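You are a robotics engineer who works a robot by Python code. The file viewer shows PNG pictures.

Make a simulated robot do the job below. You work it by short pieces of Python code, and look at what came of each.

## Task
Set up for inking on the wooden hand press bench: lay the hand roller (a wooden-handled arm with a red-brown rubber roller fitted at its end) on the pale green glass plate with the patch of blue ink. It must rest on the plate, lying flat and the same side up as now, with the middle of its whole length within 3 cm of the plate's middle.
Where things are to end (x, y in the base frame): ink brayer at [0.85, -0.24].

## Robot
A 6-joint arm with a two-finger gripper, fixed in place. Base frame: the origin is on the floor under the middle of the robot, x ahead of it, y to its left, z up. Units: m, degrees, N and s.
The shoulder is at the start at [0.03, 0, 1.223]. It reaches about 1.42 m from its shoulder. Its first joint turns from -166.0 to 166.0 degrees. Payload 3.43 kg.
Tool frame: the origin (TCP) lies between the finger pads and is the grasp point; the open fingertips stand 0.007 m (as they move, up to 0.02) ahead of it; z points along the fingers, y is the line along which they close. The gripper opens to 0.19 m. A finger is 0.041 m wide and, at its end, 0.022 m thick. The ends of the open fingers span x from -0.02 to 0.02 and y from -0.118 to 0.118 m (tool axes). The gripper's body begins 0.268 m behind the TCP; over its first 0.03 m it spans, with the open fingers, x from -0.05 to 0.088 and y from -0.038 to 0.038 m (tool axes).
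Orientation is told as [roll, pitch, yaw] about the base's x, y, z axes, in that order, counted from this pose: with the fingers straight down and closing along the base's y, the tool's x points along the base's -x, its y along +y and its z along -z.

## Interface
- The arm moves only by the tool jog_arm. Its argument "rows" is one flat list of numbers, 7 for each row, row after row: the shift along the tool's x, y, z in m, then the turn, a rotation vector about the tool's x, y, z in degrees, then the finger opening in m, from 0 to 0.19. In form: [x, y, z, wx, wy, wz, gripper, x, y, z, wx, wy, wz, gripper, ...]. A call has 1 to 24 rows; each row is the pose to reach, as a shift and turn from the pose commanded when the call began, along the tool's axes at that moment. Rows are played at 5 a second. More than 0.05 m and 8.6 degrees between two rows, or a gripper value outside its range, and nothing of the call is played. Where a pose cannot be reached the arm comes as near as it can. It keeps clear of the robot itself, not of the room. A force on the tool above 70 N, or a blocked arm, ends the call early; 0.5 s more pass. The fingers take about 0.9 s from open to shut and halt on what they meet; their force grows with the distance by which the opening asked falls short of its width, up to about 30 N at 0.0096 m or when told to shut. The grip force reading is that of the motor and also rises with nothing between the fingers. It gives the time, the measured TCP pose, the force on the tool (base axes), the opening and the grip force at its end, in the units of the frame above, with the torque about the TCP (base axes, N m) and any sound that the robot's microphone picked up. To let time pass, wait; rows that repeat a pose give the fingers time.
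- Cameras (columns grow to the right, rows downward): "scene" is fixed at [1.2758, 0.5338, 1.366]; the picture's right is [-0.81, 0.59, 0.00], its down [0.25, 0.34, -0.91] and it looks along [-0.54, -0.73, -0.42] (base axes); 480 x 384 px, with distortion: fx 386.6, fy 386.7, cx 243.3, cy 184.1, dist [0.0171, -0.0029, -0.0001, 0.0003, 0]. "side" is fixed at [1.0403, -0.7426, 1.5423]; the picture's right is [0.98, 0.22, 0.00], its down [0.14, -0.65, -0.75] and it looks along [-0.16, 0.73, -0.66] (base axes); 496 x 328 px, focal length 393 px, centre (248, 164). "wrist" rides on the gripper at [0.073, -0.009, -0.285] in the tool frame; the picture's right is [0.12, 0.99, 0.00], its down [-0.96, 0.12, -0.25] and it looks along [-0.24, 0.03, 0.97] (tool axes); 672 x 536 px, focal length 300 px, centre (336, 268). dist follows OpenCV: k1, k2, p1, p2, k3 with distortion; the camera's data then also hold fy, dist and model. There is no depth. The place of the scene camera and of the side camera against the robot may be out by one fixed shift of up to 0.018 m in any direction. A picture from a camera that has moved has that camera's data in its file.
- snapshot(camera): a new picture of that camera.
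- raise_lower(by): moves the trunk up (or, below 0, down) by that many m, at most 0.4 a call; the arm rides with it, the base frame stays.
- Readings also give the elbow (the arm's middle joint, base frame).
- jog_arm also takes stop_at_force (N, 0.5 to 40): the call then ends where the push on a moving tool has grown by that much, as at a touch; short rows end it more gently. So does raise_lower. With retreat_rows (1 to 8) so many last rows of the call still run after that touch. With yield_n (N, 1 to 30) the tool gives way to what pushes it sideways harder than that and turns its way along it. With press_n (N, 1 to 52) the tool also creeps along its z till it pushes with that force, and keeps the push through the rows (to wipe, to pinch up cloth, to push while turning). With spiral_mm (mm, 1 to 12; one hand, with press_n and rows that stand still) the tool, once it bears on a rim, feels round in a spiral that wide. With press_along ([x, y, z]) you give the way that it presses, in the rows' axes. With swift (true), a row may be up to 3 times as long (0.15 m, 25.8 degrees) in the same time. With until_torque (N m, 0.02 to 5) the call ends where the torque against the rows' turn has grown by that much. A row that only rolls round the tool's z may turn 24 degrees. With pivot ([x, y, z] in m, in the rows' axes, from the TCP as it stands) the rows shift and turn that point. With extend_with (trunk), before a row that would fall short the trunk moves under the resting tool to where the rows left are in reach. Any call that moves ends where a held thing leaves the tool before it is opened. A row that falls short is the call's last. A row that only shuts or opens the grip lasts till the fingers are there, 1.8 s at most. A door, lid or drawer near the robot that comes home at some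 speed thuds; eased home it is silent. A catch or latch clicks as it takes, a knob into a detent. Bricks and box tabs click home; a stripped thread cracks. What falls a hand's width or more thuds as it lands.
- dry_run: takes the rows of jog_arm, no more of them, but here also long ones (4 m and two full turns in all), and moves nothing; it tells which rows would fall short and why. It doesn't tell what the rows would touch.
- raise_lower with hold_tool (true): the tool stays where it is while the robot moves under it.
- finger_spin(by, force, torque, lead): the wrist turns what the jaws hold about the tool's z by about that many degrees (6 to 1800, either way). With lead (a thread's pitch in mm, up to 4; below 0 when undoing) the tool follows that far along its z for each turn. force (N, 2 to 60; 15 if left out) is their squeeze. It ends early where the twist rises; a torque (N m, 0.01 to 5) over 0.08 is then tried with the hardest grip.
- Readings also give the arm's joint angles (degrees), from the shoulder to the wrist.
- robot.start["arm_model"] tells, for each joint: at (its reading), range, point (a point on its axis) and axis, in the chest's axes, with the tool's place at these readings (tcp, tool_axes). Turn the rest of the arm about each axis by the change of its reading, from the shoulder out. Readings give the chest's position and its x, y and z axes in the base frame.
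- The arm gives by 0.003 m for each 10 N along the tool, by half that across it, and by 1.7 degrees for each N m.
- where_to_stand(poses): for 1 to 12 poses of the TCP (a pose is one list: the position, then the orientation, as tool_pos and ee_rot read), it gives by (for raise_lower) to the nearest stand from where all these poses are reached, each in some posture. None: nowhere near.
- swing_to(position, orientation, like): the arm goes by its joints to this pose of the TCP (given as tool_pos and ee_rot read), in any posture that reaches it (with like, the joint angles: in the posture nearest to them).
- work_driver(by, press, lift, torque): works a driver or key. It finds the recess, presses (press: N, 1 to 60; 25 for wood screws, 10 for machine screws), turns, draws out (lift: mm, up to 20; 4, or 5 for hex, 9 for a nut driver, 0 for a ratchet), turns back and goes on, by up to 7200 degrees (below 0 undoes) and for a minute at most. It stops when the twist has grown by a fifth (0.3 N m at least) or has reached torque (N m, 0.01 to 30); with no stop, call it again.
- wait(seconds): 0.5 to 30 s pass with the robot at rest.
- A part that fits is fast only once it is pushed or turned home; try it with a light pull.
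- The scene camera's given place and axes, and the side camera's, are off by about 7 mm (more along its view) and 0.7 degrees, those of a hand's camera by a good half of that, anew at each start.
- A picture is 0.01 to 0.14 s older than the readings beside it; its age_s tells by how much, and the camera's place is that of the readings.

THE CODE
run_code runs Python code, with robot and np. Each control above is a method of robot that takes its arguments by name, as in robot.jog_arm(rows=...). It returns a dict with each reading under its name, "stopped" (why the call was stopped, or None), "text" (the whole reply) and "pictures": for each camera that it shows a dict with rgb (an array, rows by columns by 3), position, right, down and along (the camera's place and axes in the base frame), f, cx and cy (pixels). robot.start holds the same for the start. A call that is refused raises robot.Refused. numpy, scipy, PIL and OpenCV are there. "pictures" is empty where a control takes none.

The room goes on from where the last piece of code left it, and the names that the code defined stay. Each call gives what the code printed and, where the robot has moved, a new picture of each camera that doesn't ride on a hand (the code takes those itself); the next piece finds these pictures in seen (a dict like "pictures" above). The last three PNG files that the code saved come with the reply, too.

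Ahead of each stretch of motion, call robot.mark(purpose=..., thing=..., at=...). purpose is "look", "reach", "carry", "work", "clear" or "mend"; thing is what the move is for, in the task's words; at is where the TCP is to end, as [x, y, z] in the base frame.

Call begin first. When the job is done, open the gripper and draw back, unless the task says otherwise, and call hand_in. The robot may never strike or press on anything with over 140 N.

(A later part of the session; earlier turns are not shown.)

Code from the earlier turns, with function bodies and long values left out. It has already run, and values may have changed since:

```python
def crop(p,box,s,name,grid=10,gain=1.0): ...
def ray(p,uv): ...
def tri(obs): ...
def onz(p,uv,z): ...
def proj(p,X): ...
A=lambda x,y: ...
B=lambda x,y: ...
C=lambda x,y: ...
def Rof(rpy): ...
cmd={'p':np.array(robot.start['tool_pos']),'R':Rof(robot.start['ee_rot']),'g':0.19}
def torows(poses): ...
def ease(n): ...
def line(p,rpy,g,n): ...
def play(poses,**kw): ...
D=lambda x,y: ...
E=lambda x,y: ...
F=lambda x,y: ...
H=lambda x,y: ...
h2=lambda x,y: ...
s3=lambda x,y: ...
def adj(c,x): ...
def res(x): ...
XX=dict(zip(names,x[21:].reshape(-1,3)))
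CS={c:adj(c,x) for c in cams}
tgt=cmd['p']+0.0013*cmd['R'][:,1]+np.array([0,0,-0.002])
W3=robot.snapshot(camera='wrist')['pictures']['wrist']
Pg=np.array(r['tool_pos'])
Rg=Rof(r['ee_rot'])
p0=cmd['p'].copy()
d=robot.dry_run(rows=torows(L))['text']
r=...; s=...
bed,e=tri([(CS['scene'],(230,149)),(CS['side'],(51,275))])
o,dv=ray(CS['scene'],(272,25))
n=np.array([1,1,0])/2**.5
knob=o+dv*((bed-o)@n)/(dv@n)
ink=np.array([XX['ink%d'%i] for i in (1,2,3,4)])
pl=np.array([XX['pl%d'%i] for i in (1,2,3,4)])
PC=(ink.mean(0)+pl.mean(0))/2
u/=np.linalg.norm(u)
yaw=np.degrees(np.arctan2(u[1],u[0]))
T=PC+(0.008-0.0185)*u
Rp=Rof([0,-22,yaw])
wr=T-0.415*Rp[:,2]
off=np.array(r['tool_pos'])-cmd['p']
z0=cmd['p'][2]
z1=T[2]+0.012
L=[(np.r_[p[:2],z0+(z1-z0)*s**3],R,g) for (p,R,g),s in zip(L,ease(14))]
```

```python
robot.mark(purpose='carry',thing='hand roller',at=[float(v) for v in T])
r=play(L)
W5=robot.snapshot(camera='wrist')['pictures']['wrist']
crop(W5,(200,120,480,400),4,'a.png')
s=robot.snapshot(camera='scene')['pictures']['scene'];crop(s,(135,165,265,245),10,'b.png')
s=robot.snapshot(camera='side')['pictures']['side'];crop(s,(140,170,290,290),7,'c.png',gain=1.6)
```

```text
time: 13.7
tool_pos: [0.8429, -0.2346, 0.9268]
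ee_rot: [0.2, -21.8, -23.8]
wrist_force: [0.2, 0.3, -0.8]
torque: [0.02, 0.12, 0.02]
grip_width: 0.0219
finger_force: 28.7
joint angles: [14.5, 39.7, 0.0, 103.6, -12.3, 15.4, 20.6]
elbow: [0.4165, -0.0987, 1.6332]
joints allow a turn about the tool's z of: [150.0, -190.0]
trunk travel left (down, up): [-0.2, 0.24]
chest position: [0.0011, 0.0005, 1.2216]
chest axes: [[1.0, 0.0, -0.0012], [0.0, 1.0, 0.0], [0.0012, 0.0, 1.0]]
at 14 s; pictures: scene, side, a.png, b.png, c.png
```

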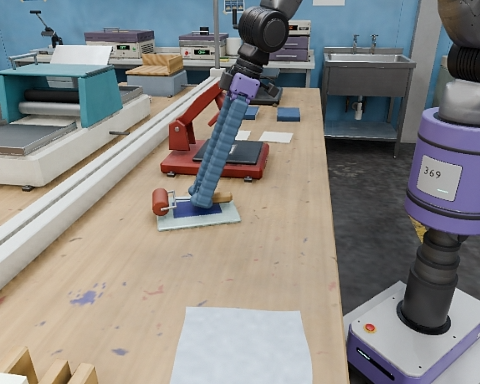

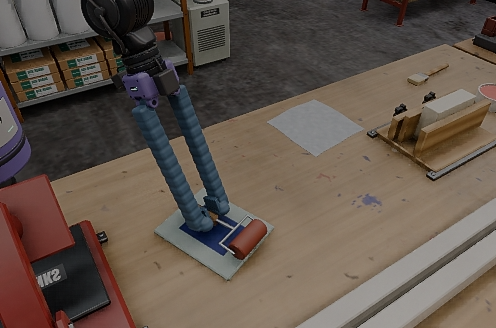

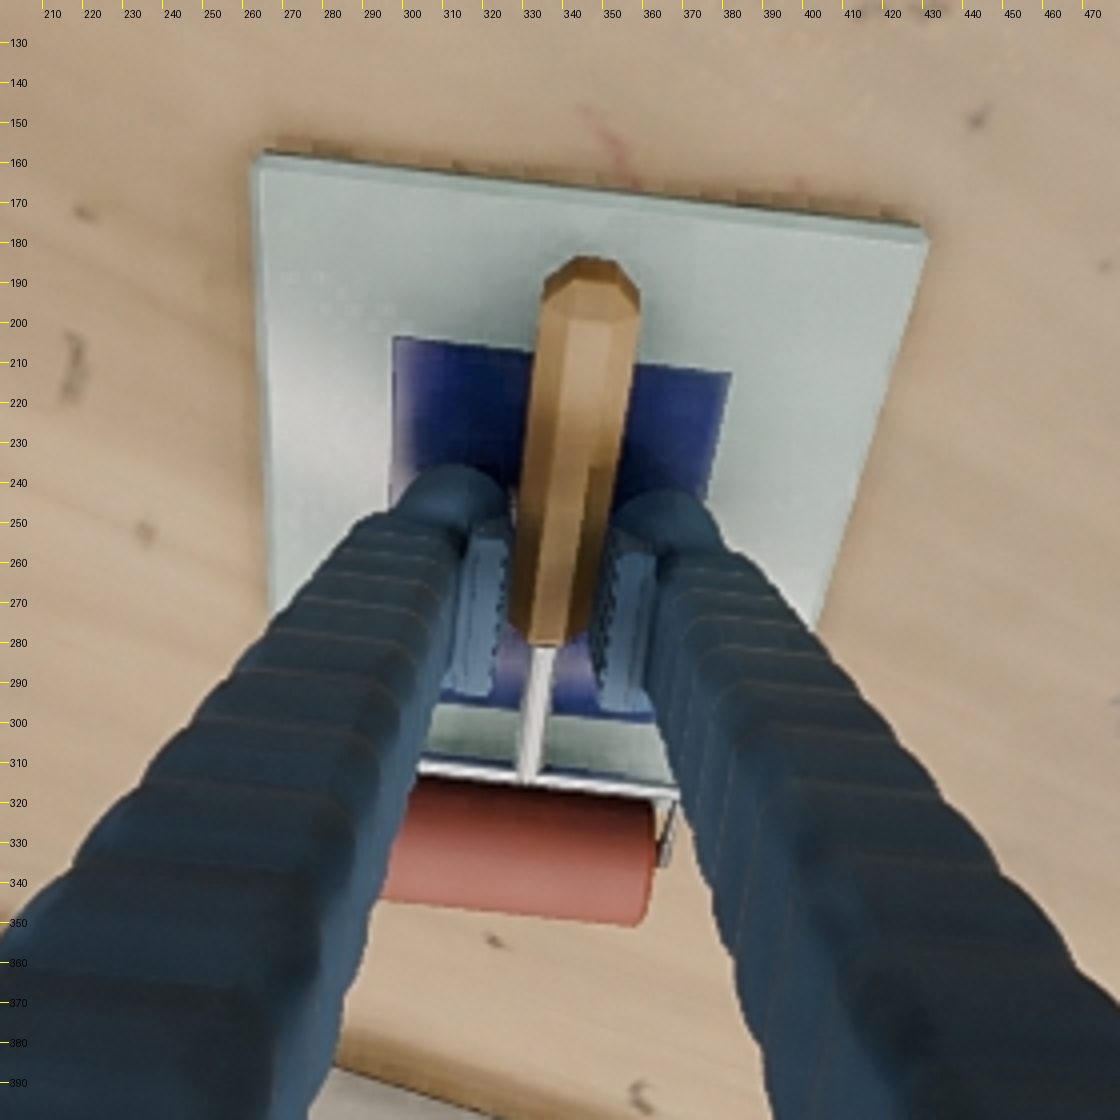

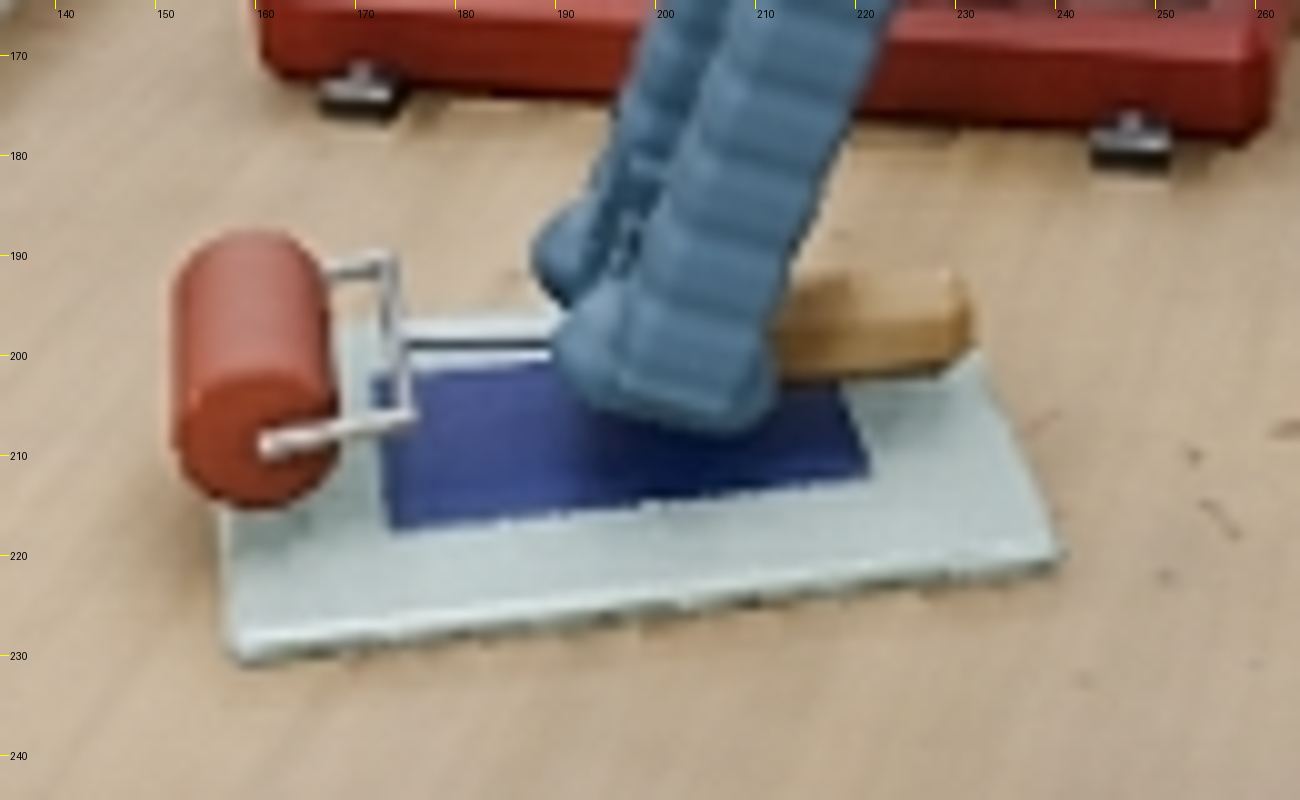

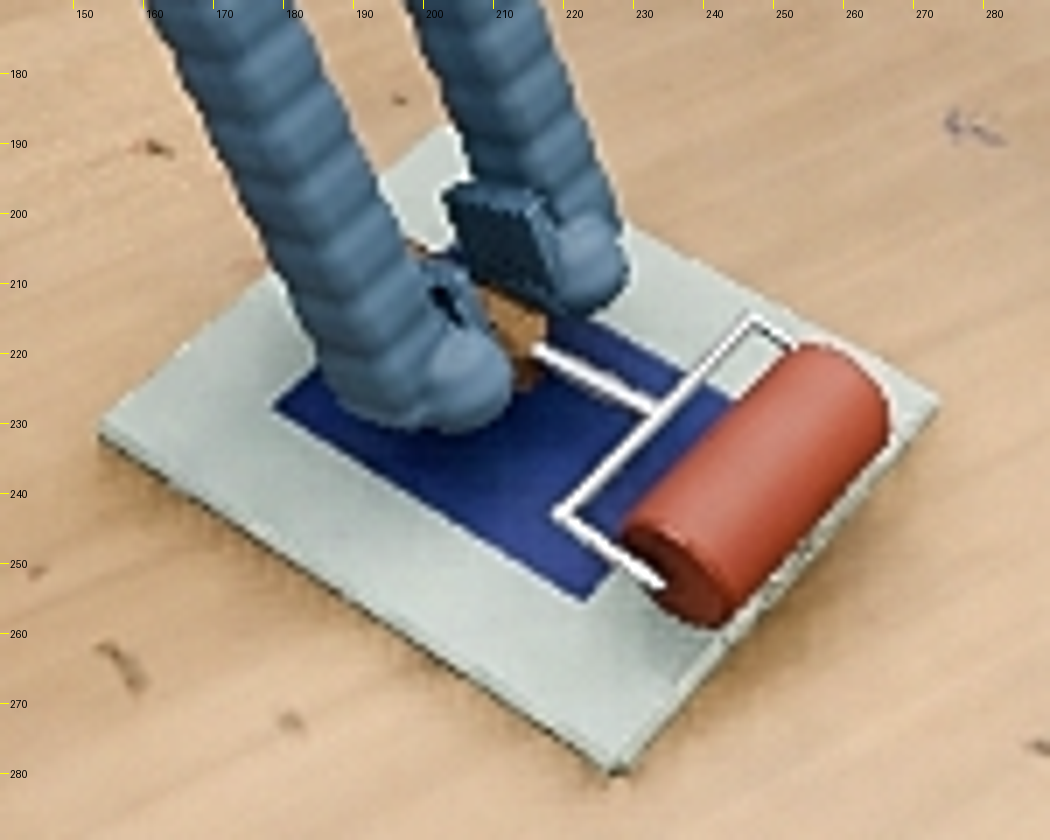

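```python
v=np.array([-u[1],u[0],0])
def pc(X): return np.array([(X-PC)@u,(X-PC)@v,X[2]])
a=lambda x,y:(135+x/10-0.5,165+y/10-0.5)
b=lambda x,y:(140+x/7-0.5,170+y/7-0.5)
for k,(p,q) in dict(T=(a(402,332),b(655,413)),frA=(a(390,258),b(558,514)),frB=(a(410,416),b(752,319))).items():
    X,e=tri([(CS['scene'],p),(CS['side'],q)]);print(k,pc(X),np.round(e,4))
print('axle',pc(onz(CS['scene'],a(265,442),0.924)),pc(onz(CS['side'],b(662,584),0.924)))
Q=Rof(r['ee_rot'])@Rg.T
for k,X in dict(hend=XX['hend'],T=XX['T'],axle=np.array([1.2003,-0.2136,0.903])).items(): print('by the grip',k,pc(np.array(r['tool_pos'])+Q@(X-Pg)))
print([pc(p) for p in pl])
```

```text
T [0.0516 0.0009 0.9241] [0.0001 0.0001]
frA [ 0.0518 -0.0425  0.9241] [0.0001 0.0001]
frB [0.0528 0.0456 0.9239] [0.0003 0.0003]
axle [0.0866 0.0509 0.924 ] [ 0.0886 -0.044   0.924 ]
by the grip hend [-0.0917 -0.0018  0.9131]
by the grip T [ 0.0529 -0.0025  0.9256]
by the grip axle [ 0.0876 -0.0011  0.924 ]
[array([-0.0983,  0.0799,  0.888 ]), array([-0.0983, -0.077 ,  0.8881]), array([ 0.0979, -0.076 ,  0.8887]), array([0.0983, 0.0789, 0.8868])]
at 14 s; pictures: none, as the robot has not moved
```

```python
robot.mark(purpose='carry',thing='hand roller',at=[0.842,-0.234,0.914])
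p0=cmd['p'].copy()
L=[(p0+np.array([0,0,-dz])-0.001*u*min(1,dz/0.008),cmd['R'],0.0) for dz in (0.004,0.008,0.010,0.0115,0.013,0.0145,0.016,0.0175)]
r=play(L,stop_at_force=3)
print(r['stopped'])
W6=robot.snapshot(camera='wrist')['pictures']['wrist']
crop(W6,(200,120,480,400),4,'a.png')
s=robot.snapshot(camera='scene')['pictures']['scene'];crop(s,(135,165,265,245),10,'b.png')
```

```text
time: 15.3
tool_pos: [0.8406, -0.2343, 0.9174]
ee_rot: [0.1, -21.9, -23.8]
wrist_force: [-0.2, 0.6, 1.2]
torque: [-0.23, -0.08, -0.11]
grip_width: 0.0219
finger_force: 29.0
joint angles: [14.5, 40.3, 0.0, 104.1, -13.8, 14.2, 22.0]
elbow: [0.4186, -0.0999, 1.6283]
joints allow a turn about the tool's z of: [150.0, -190.0]
trunk travel left (down, up): [-0.2, 0.24]
chest position: [0.0015, -0.0003, 1.222]
chest axes: [[1.0, 0.0, -0.0009], [0.0, 1.0, 0.0], [0.0009, 0.0, 1.0]]
stopped in row 6: the force on the tool changed by as much as was asked; the commanded pose now lies on the row's line, as far along as the tool got
stopped in row 6: the force on the tool changed by as much as was asked; the commanded pose now lies on the row's line, as far along as the tool got
at 15 s; pictures: scene, side, a.png, b.png
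```

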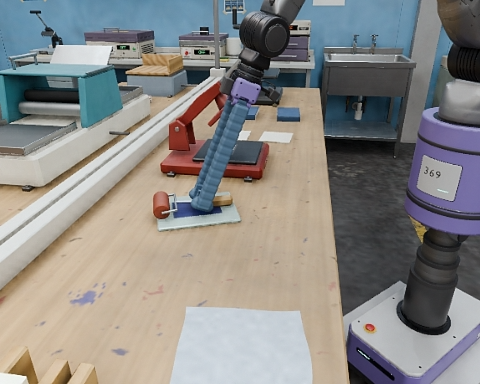

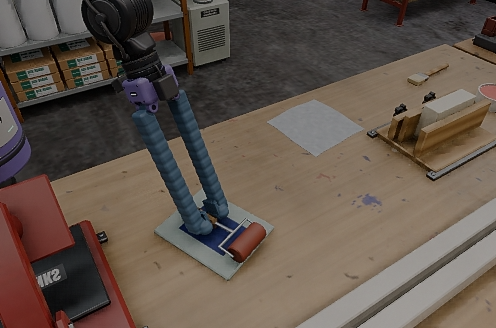

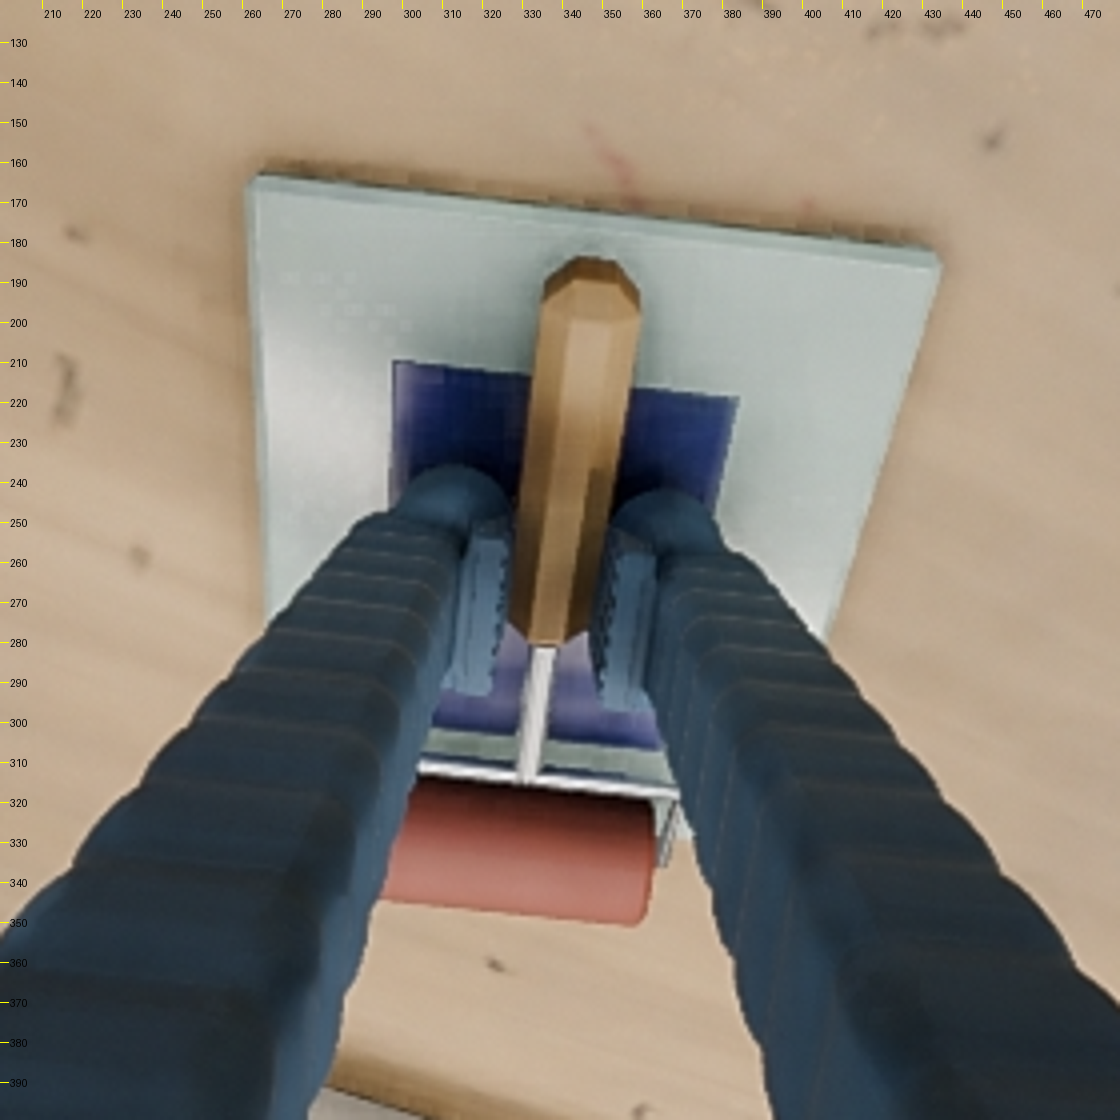

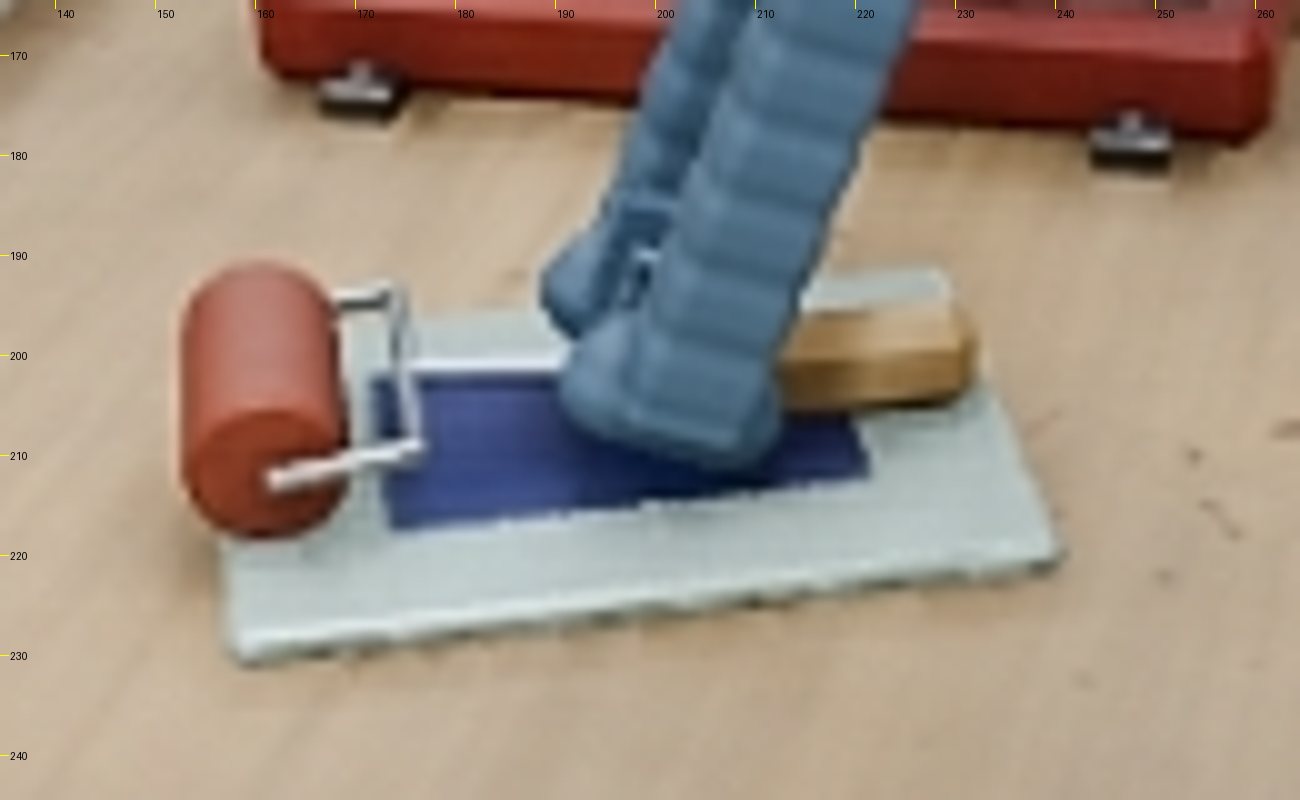

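```python
cmd['p']=np.array(r['tool_pos']);cmd['R']=Rof(r['ee_rot']);cmd['g']=0.022
p0=cmd['p'].copy();R=cmd['R']
end=p0+np.array([0,0,0.15])-0.02*u
L=[(p0,R,0.03),(p0,R,0.045),(p0,R,0.06)]+[(p0+(end-p0)*s,R,0.06+0.03*s) for s in ease(8)]
d=robot.dry_run(rows=torows(L))['text'];print(d)
if 'every row' in d:
    robot.mark(purpose='clear',thing='hand roller',at=[float(q) for q in end])
    r=play(L)
    W7=robot.snapshot(camera='wrist')['pictures']['wrist']
    crop(W7,(220,130,460,370),4,'a.png')
    s=robot.snapshot(camera='scene')['pictures']['scene'];crop(s,(135,165,265,245),10,'b.png')
    s=robot.snapshot(camera='side')['pictures']['side'];crop(s,(140,170,290,290),7,'c.png',gain=1.6)
```

```text
every row is in reach
time: 19.8
tool_pos: [0.8213, -0.225, 1.0682]
ee_rot: [-0.1, -21.8, -23.5]
wrist_force: [-0.3, -0.1, -0.2]
torque: [0.02, 0.0, 0.0]
grip_width: 0.09
finger_force: 0.1
joint angles: [14.2, 28.8, 0.0, 101.8, -7.1, 27.9, 14.8]
elbow: [0.3348, -0.0757, 1.7]
joints allow a turn about the tool's z of: [150.0, -180.0]
trunk travel left (down, up): [-0.2, 0.24]
chest position: [0.0013, -0.0003, 1.222]
chest axes: [[1.0, 0.0, -0.0008], [0.0, 1.0, 0.0], [0.0008, 0.0, 1.0]]
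at 20 s; pictures: scene, side, a.png, b.png, c.png
```

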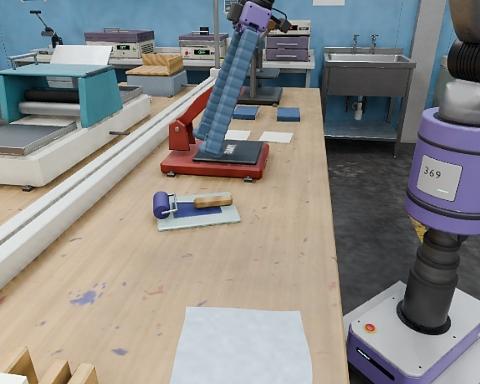

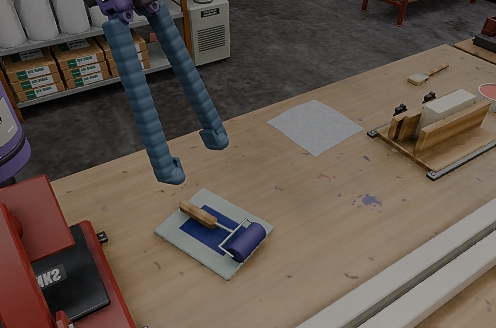

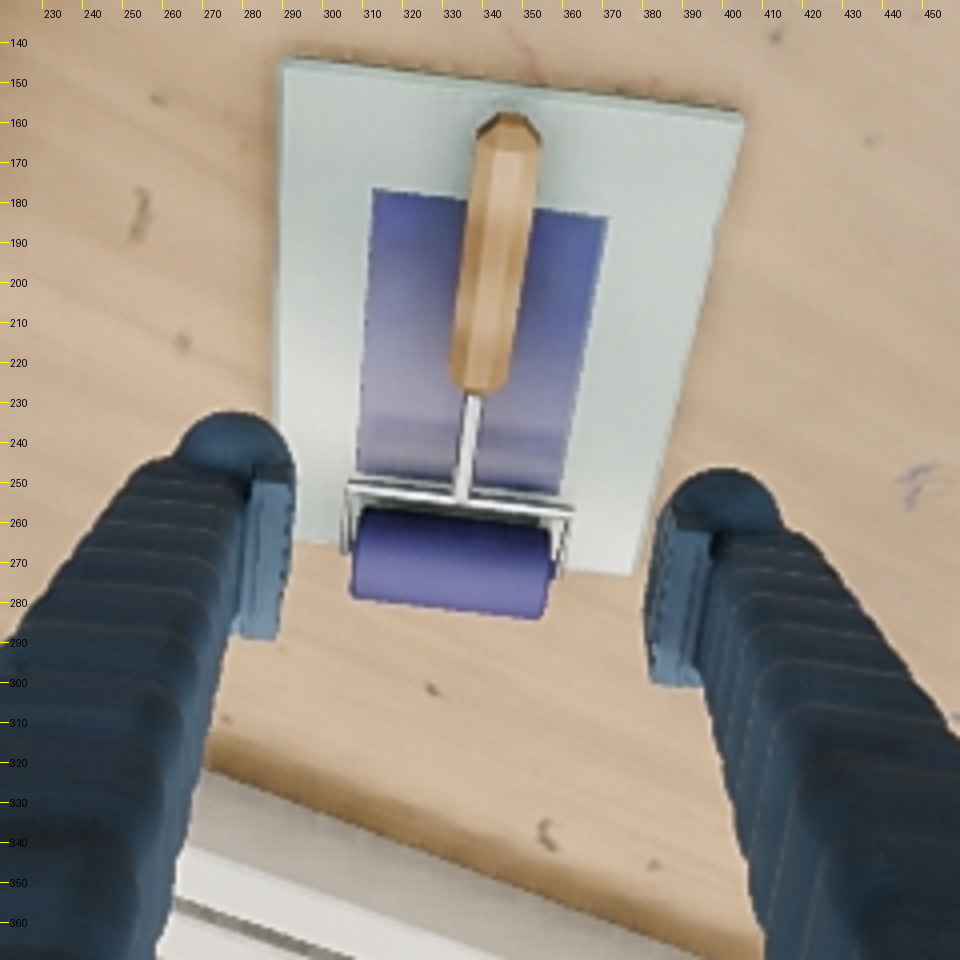

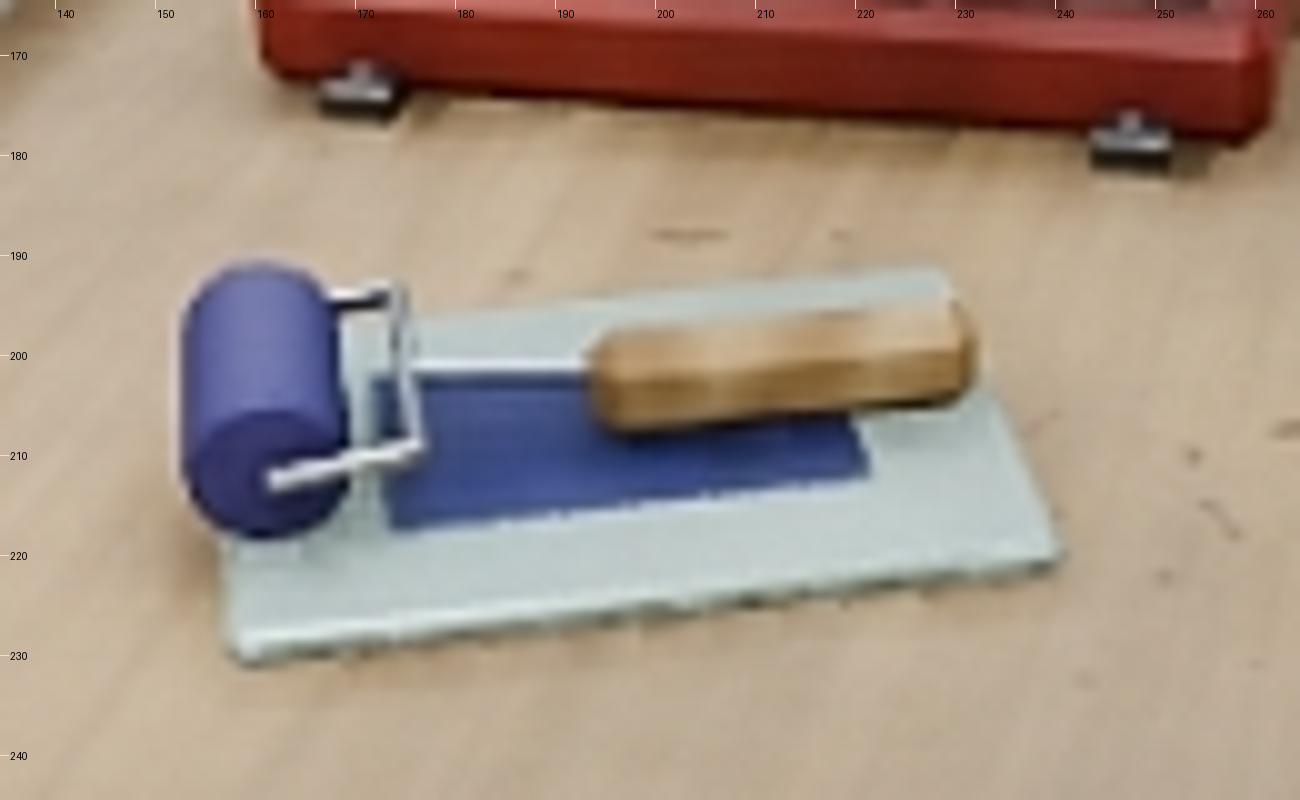

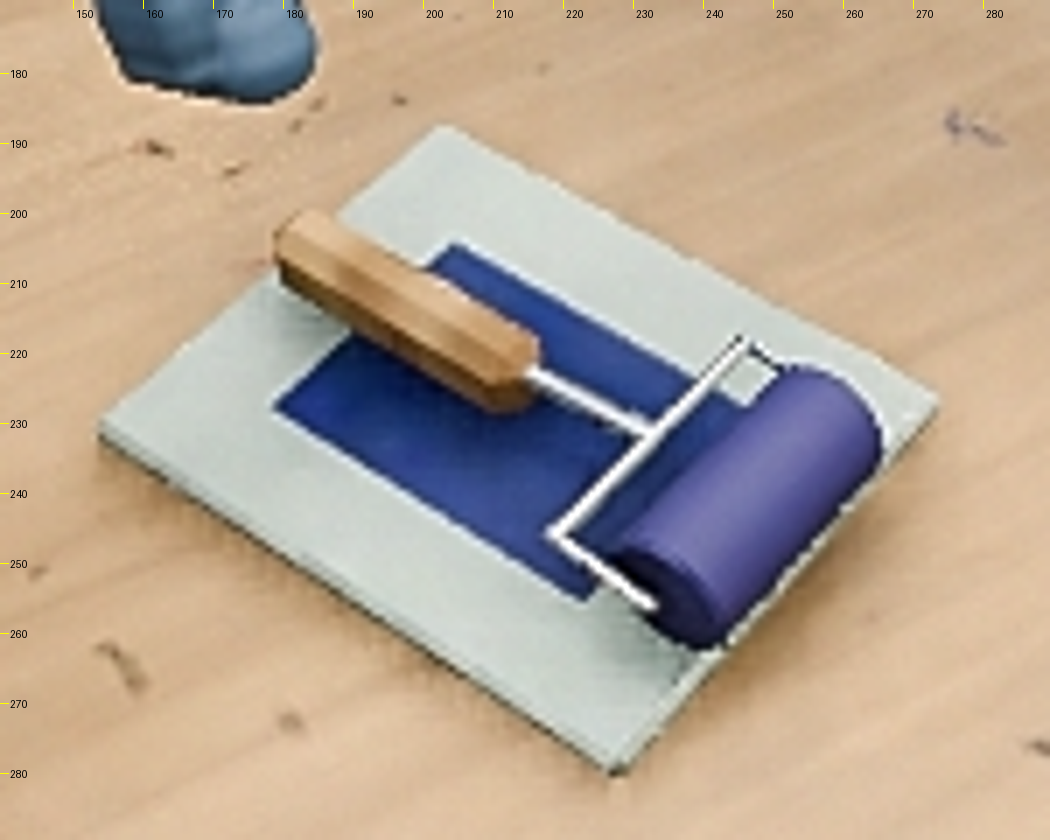

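```python
he,e=tri([(CS['scene'],a(972,348)),(CS['side'],b(288,238))]);print('handle end',pc(he),e)
for k,(p,q) in dict(T=(a(408,363),b(649,433)),frA=(a(398,288),b(551,535)),frB=(a(418,446),b(746,339))).items():
    X,e=tri([(CS['scene'],p),(CS['side'],q)]);print(k,pc(X),np.round(e,4))
ax=(onz(CS['scene'],a(271,478),0.914)+onz(CS['side'],b(655,605),0.914))/2
mid=(he+ax+0.022*u)/2
print('axle',pc(ax),'middle',mid,'off plate middle',np.linalg.norm((mid-PC)[:2]),'off given',np.linalg.norm(mid[:2]-[0.85,-0.24]))
```

```text
handle end [-0.0929  0.0016  0.9038] [np.float64(0.00048250502723177157), np.float64(0.00048250502723169177)]
T [ 0.0504 -0.0001  0.915 ] [0.0003 0.0003]
frA [ 0.0502 -0.0439  0.9147] [0.0004 0.0004]
frB [0.0514 0.0445 0.915 ] [0.0003 0.0003]
axle [0.0864 0.0028 0.914 ] middle [ 0.8603 -0.2389  0.9089] off plate middle 0.008034435797763296 off given 0.010357301650920376
at 20 s; pictures: none, as the robot has not moved
```

Request:
hand_in()

```text
Handed in.
```

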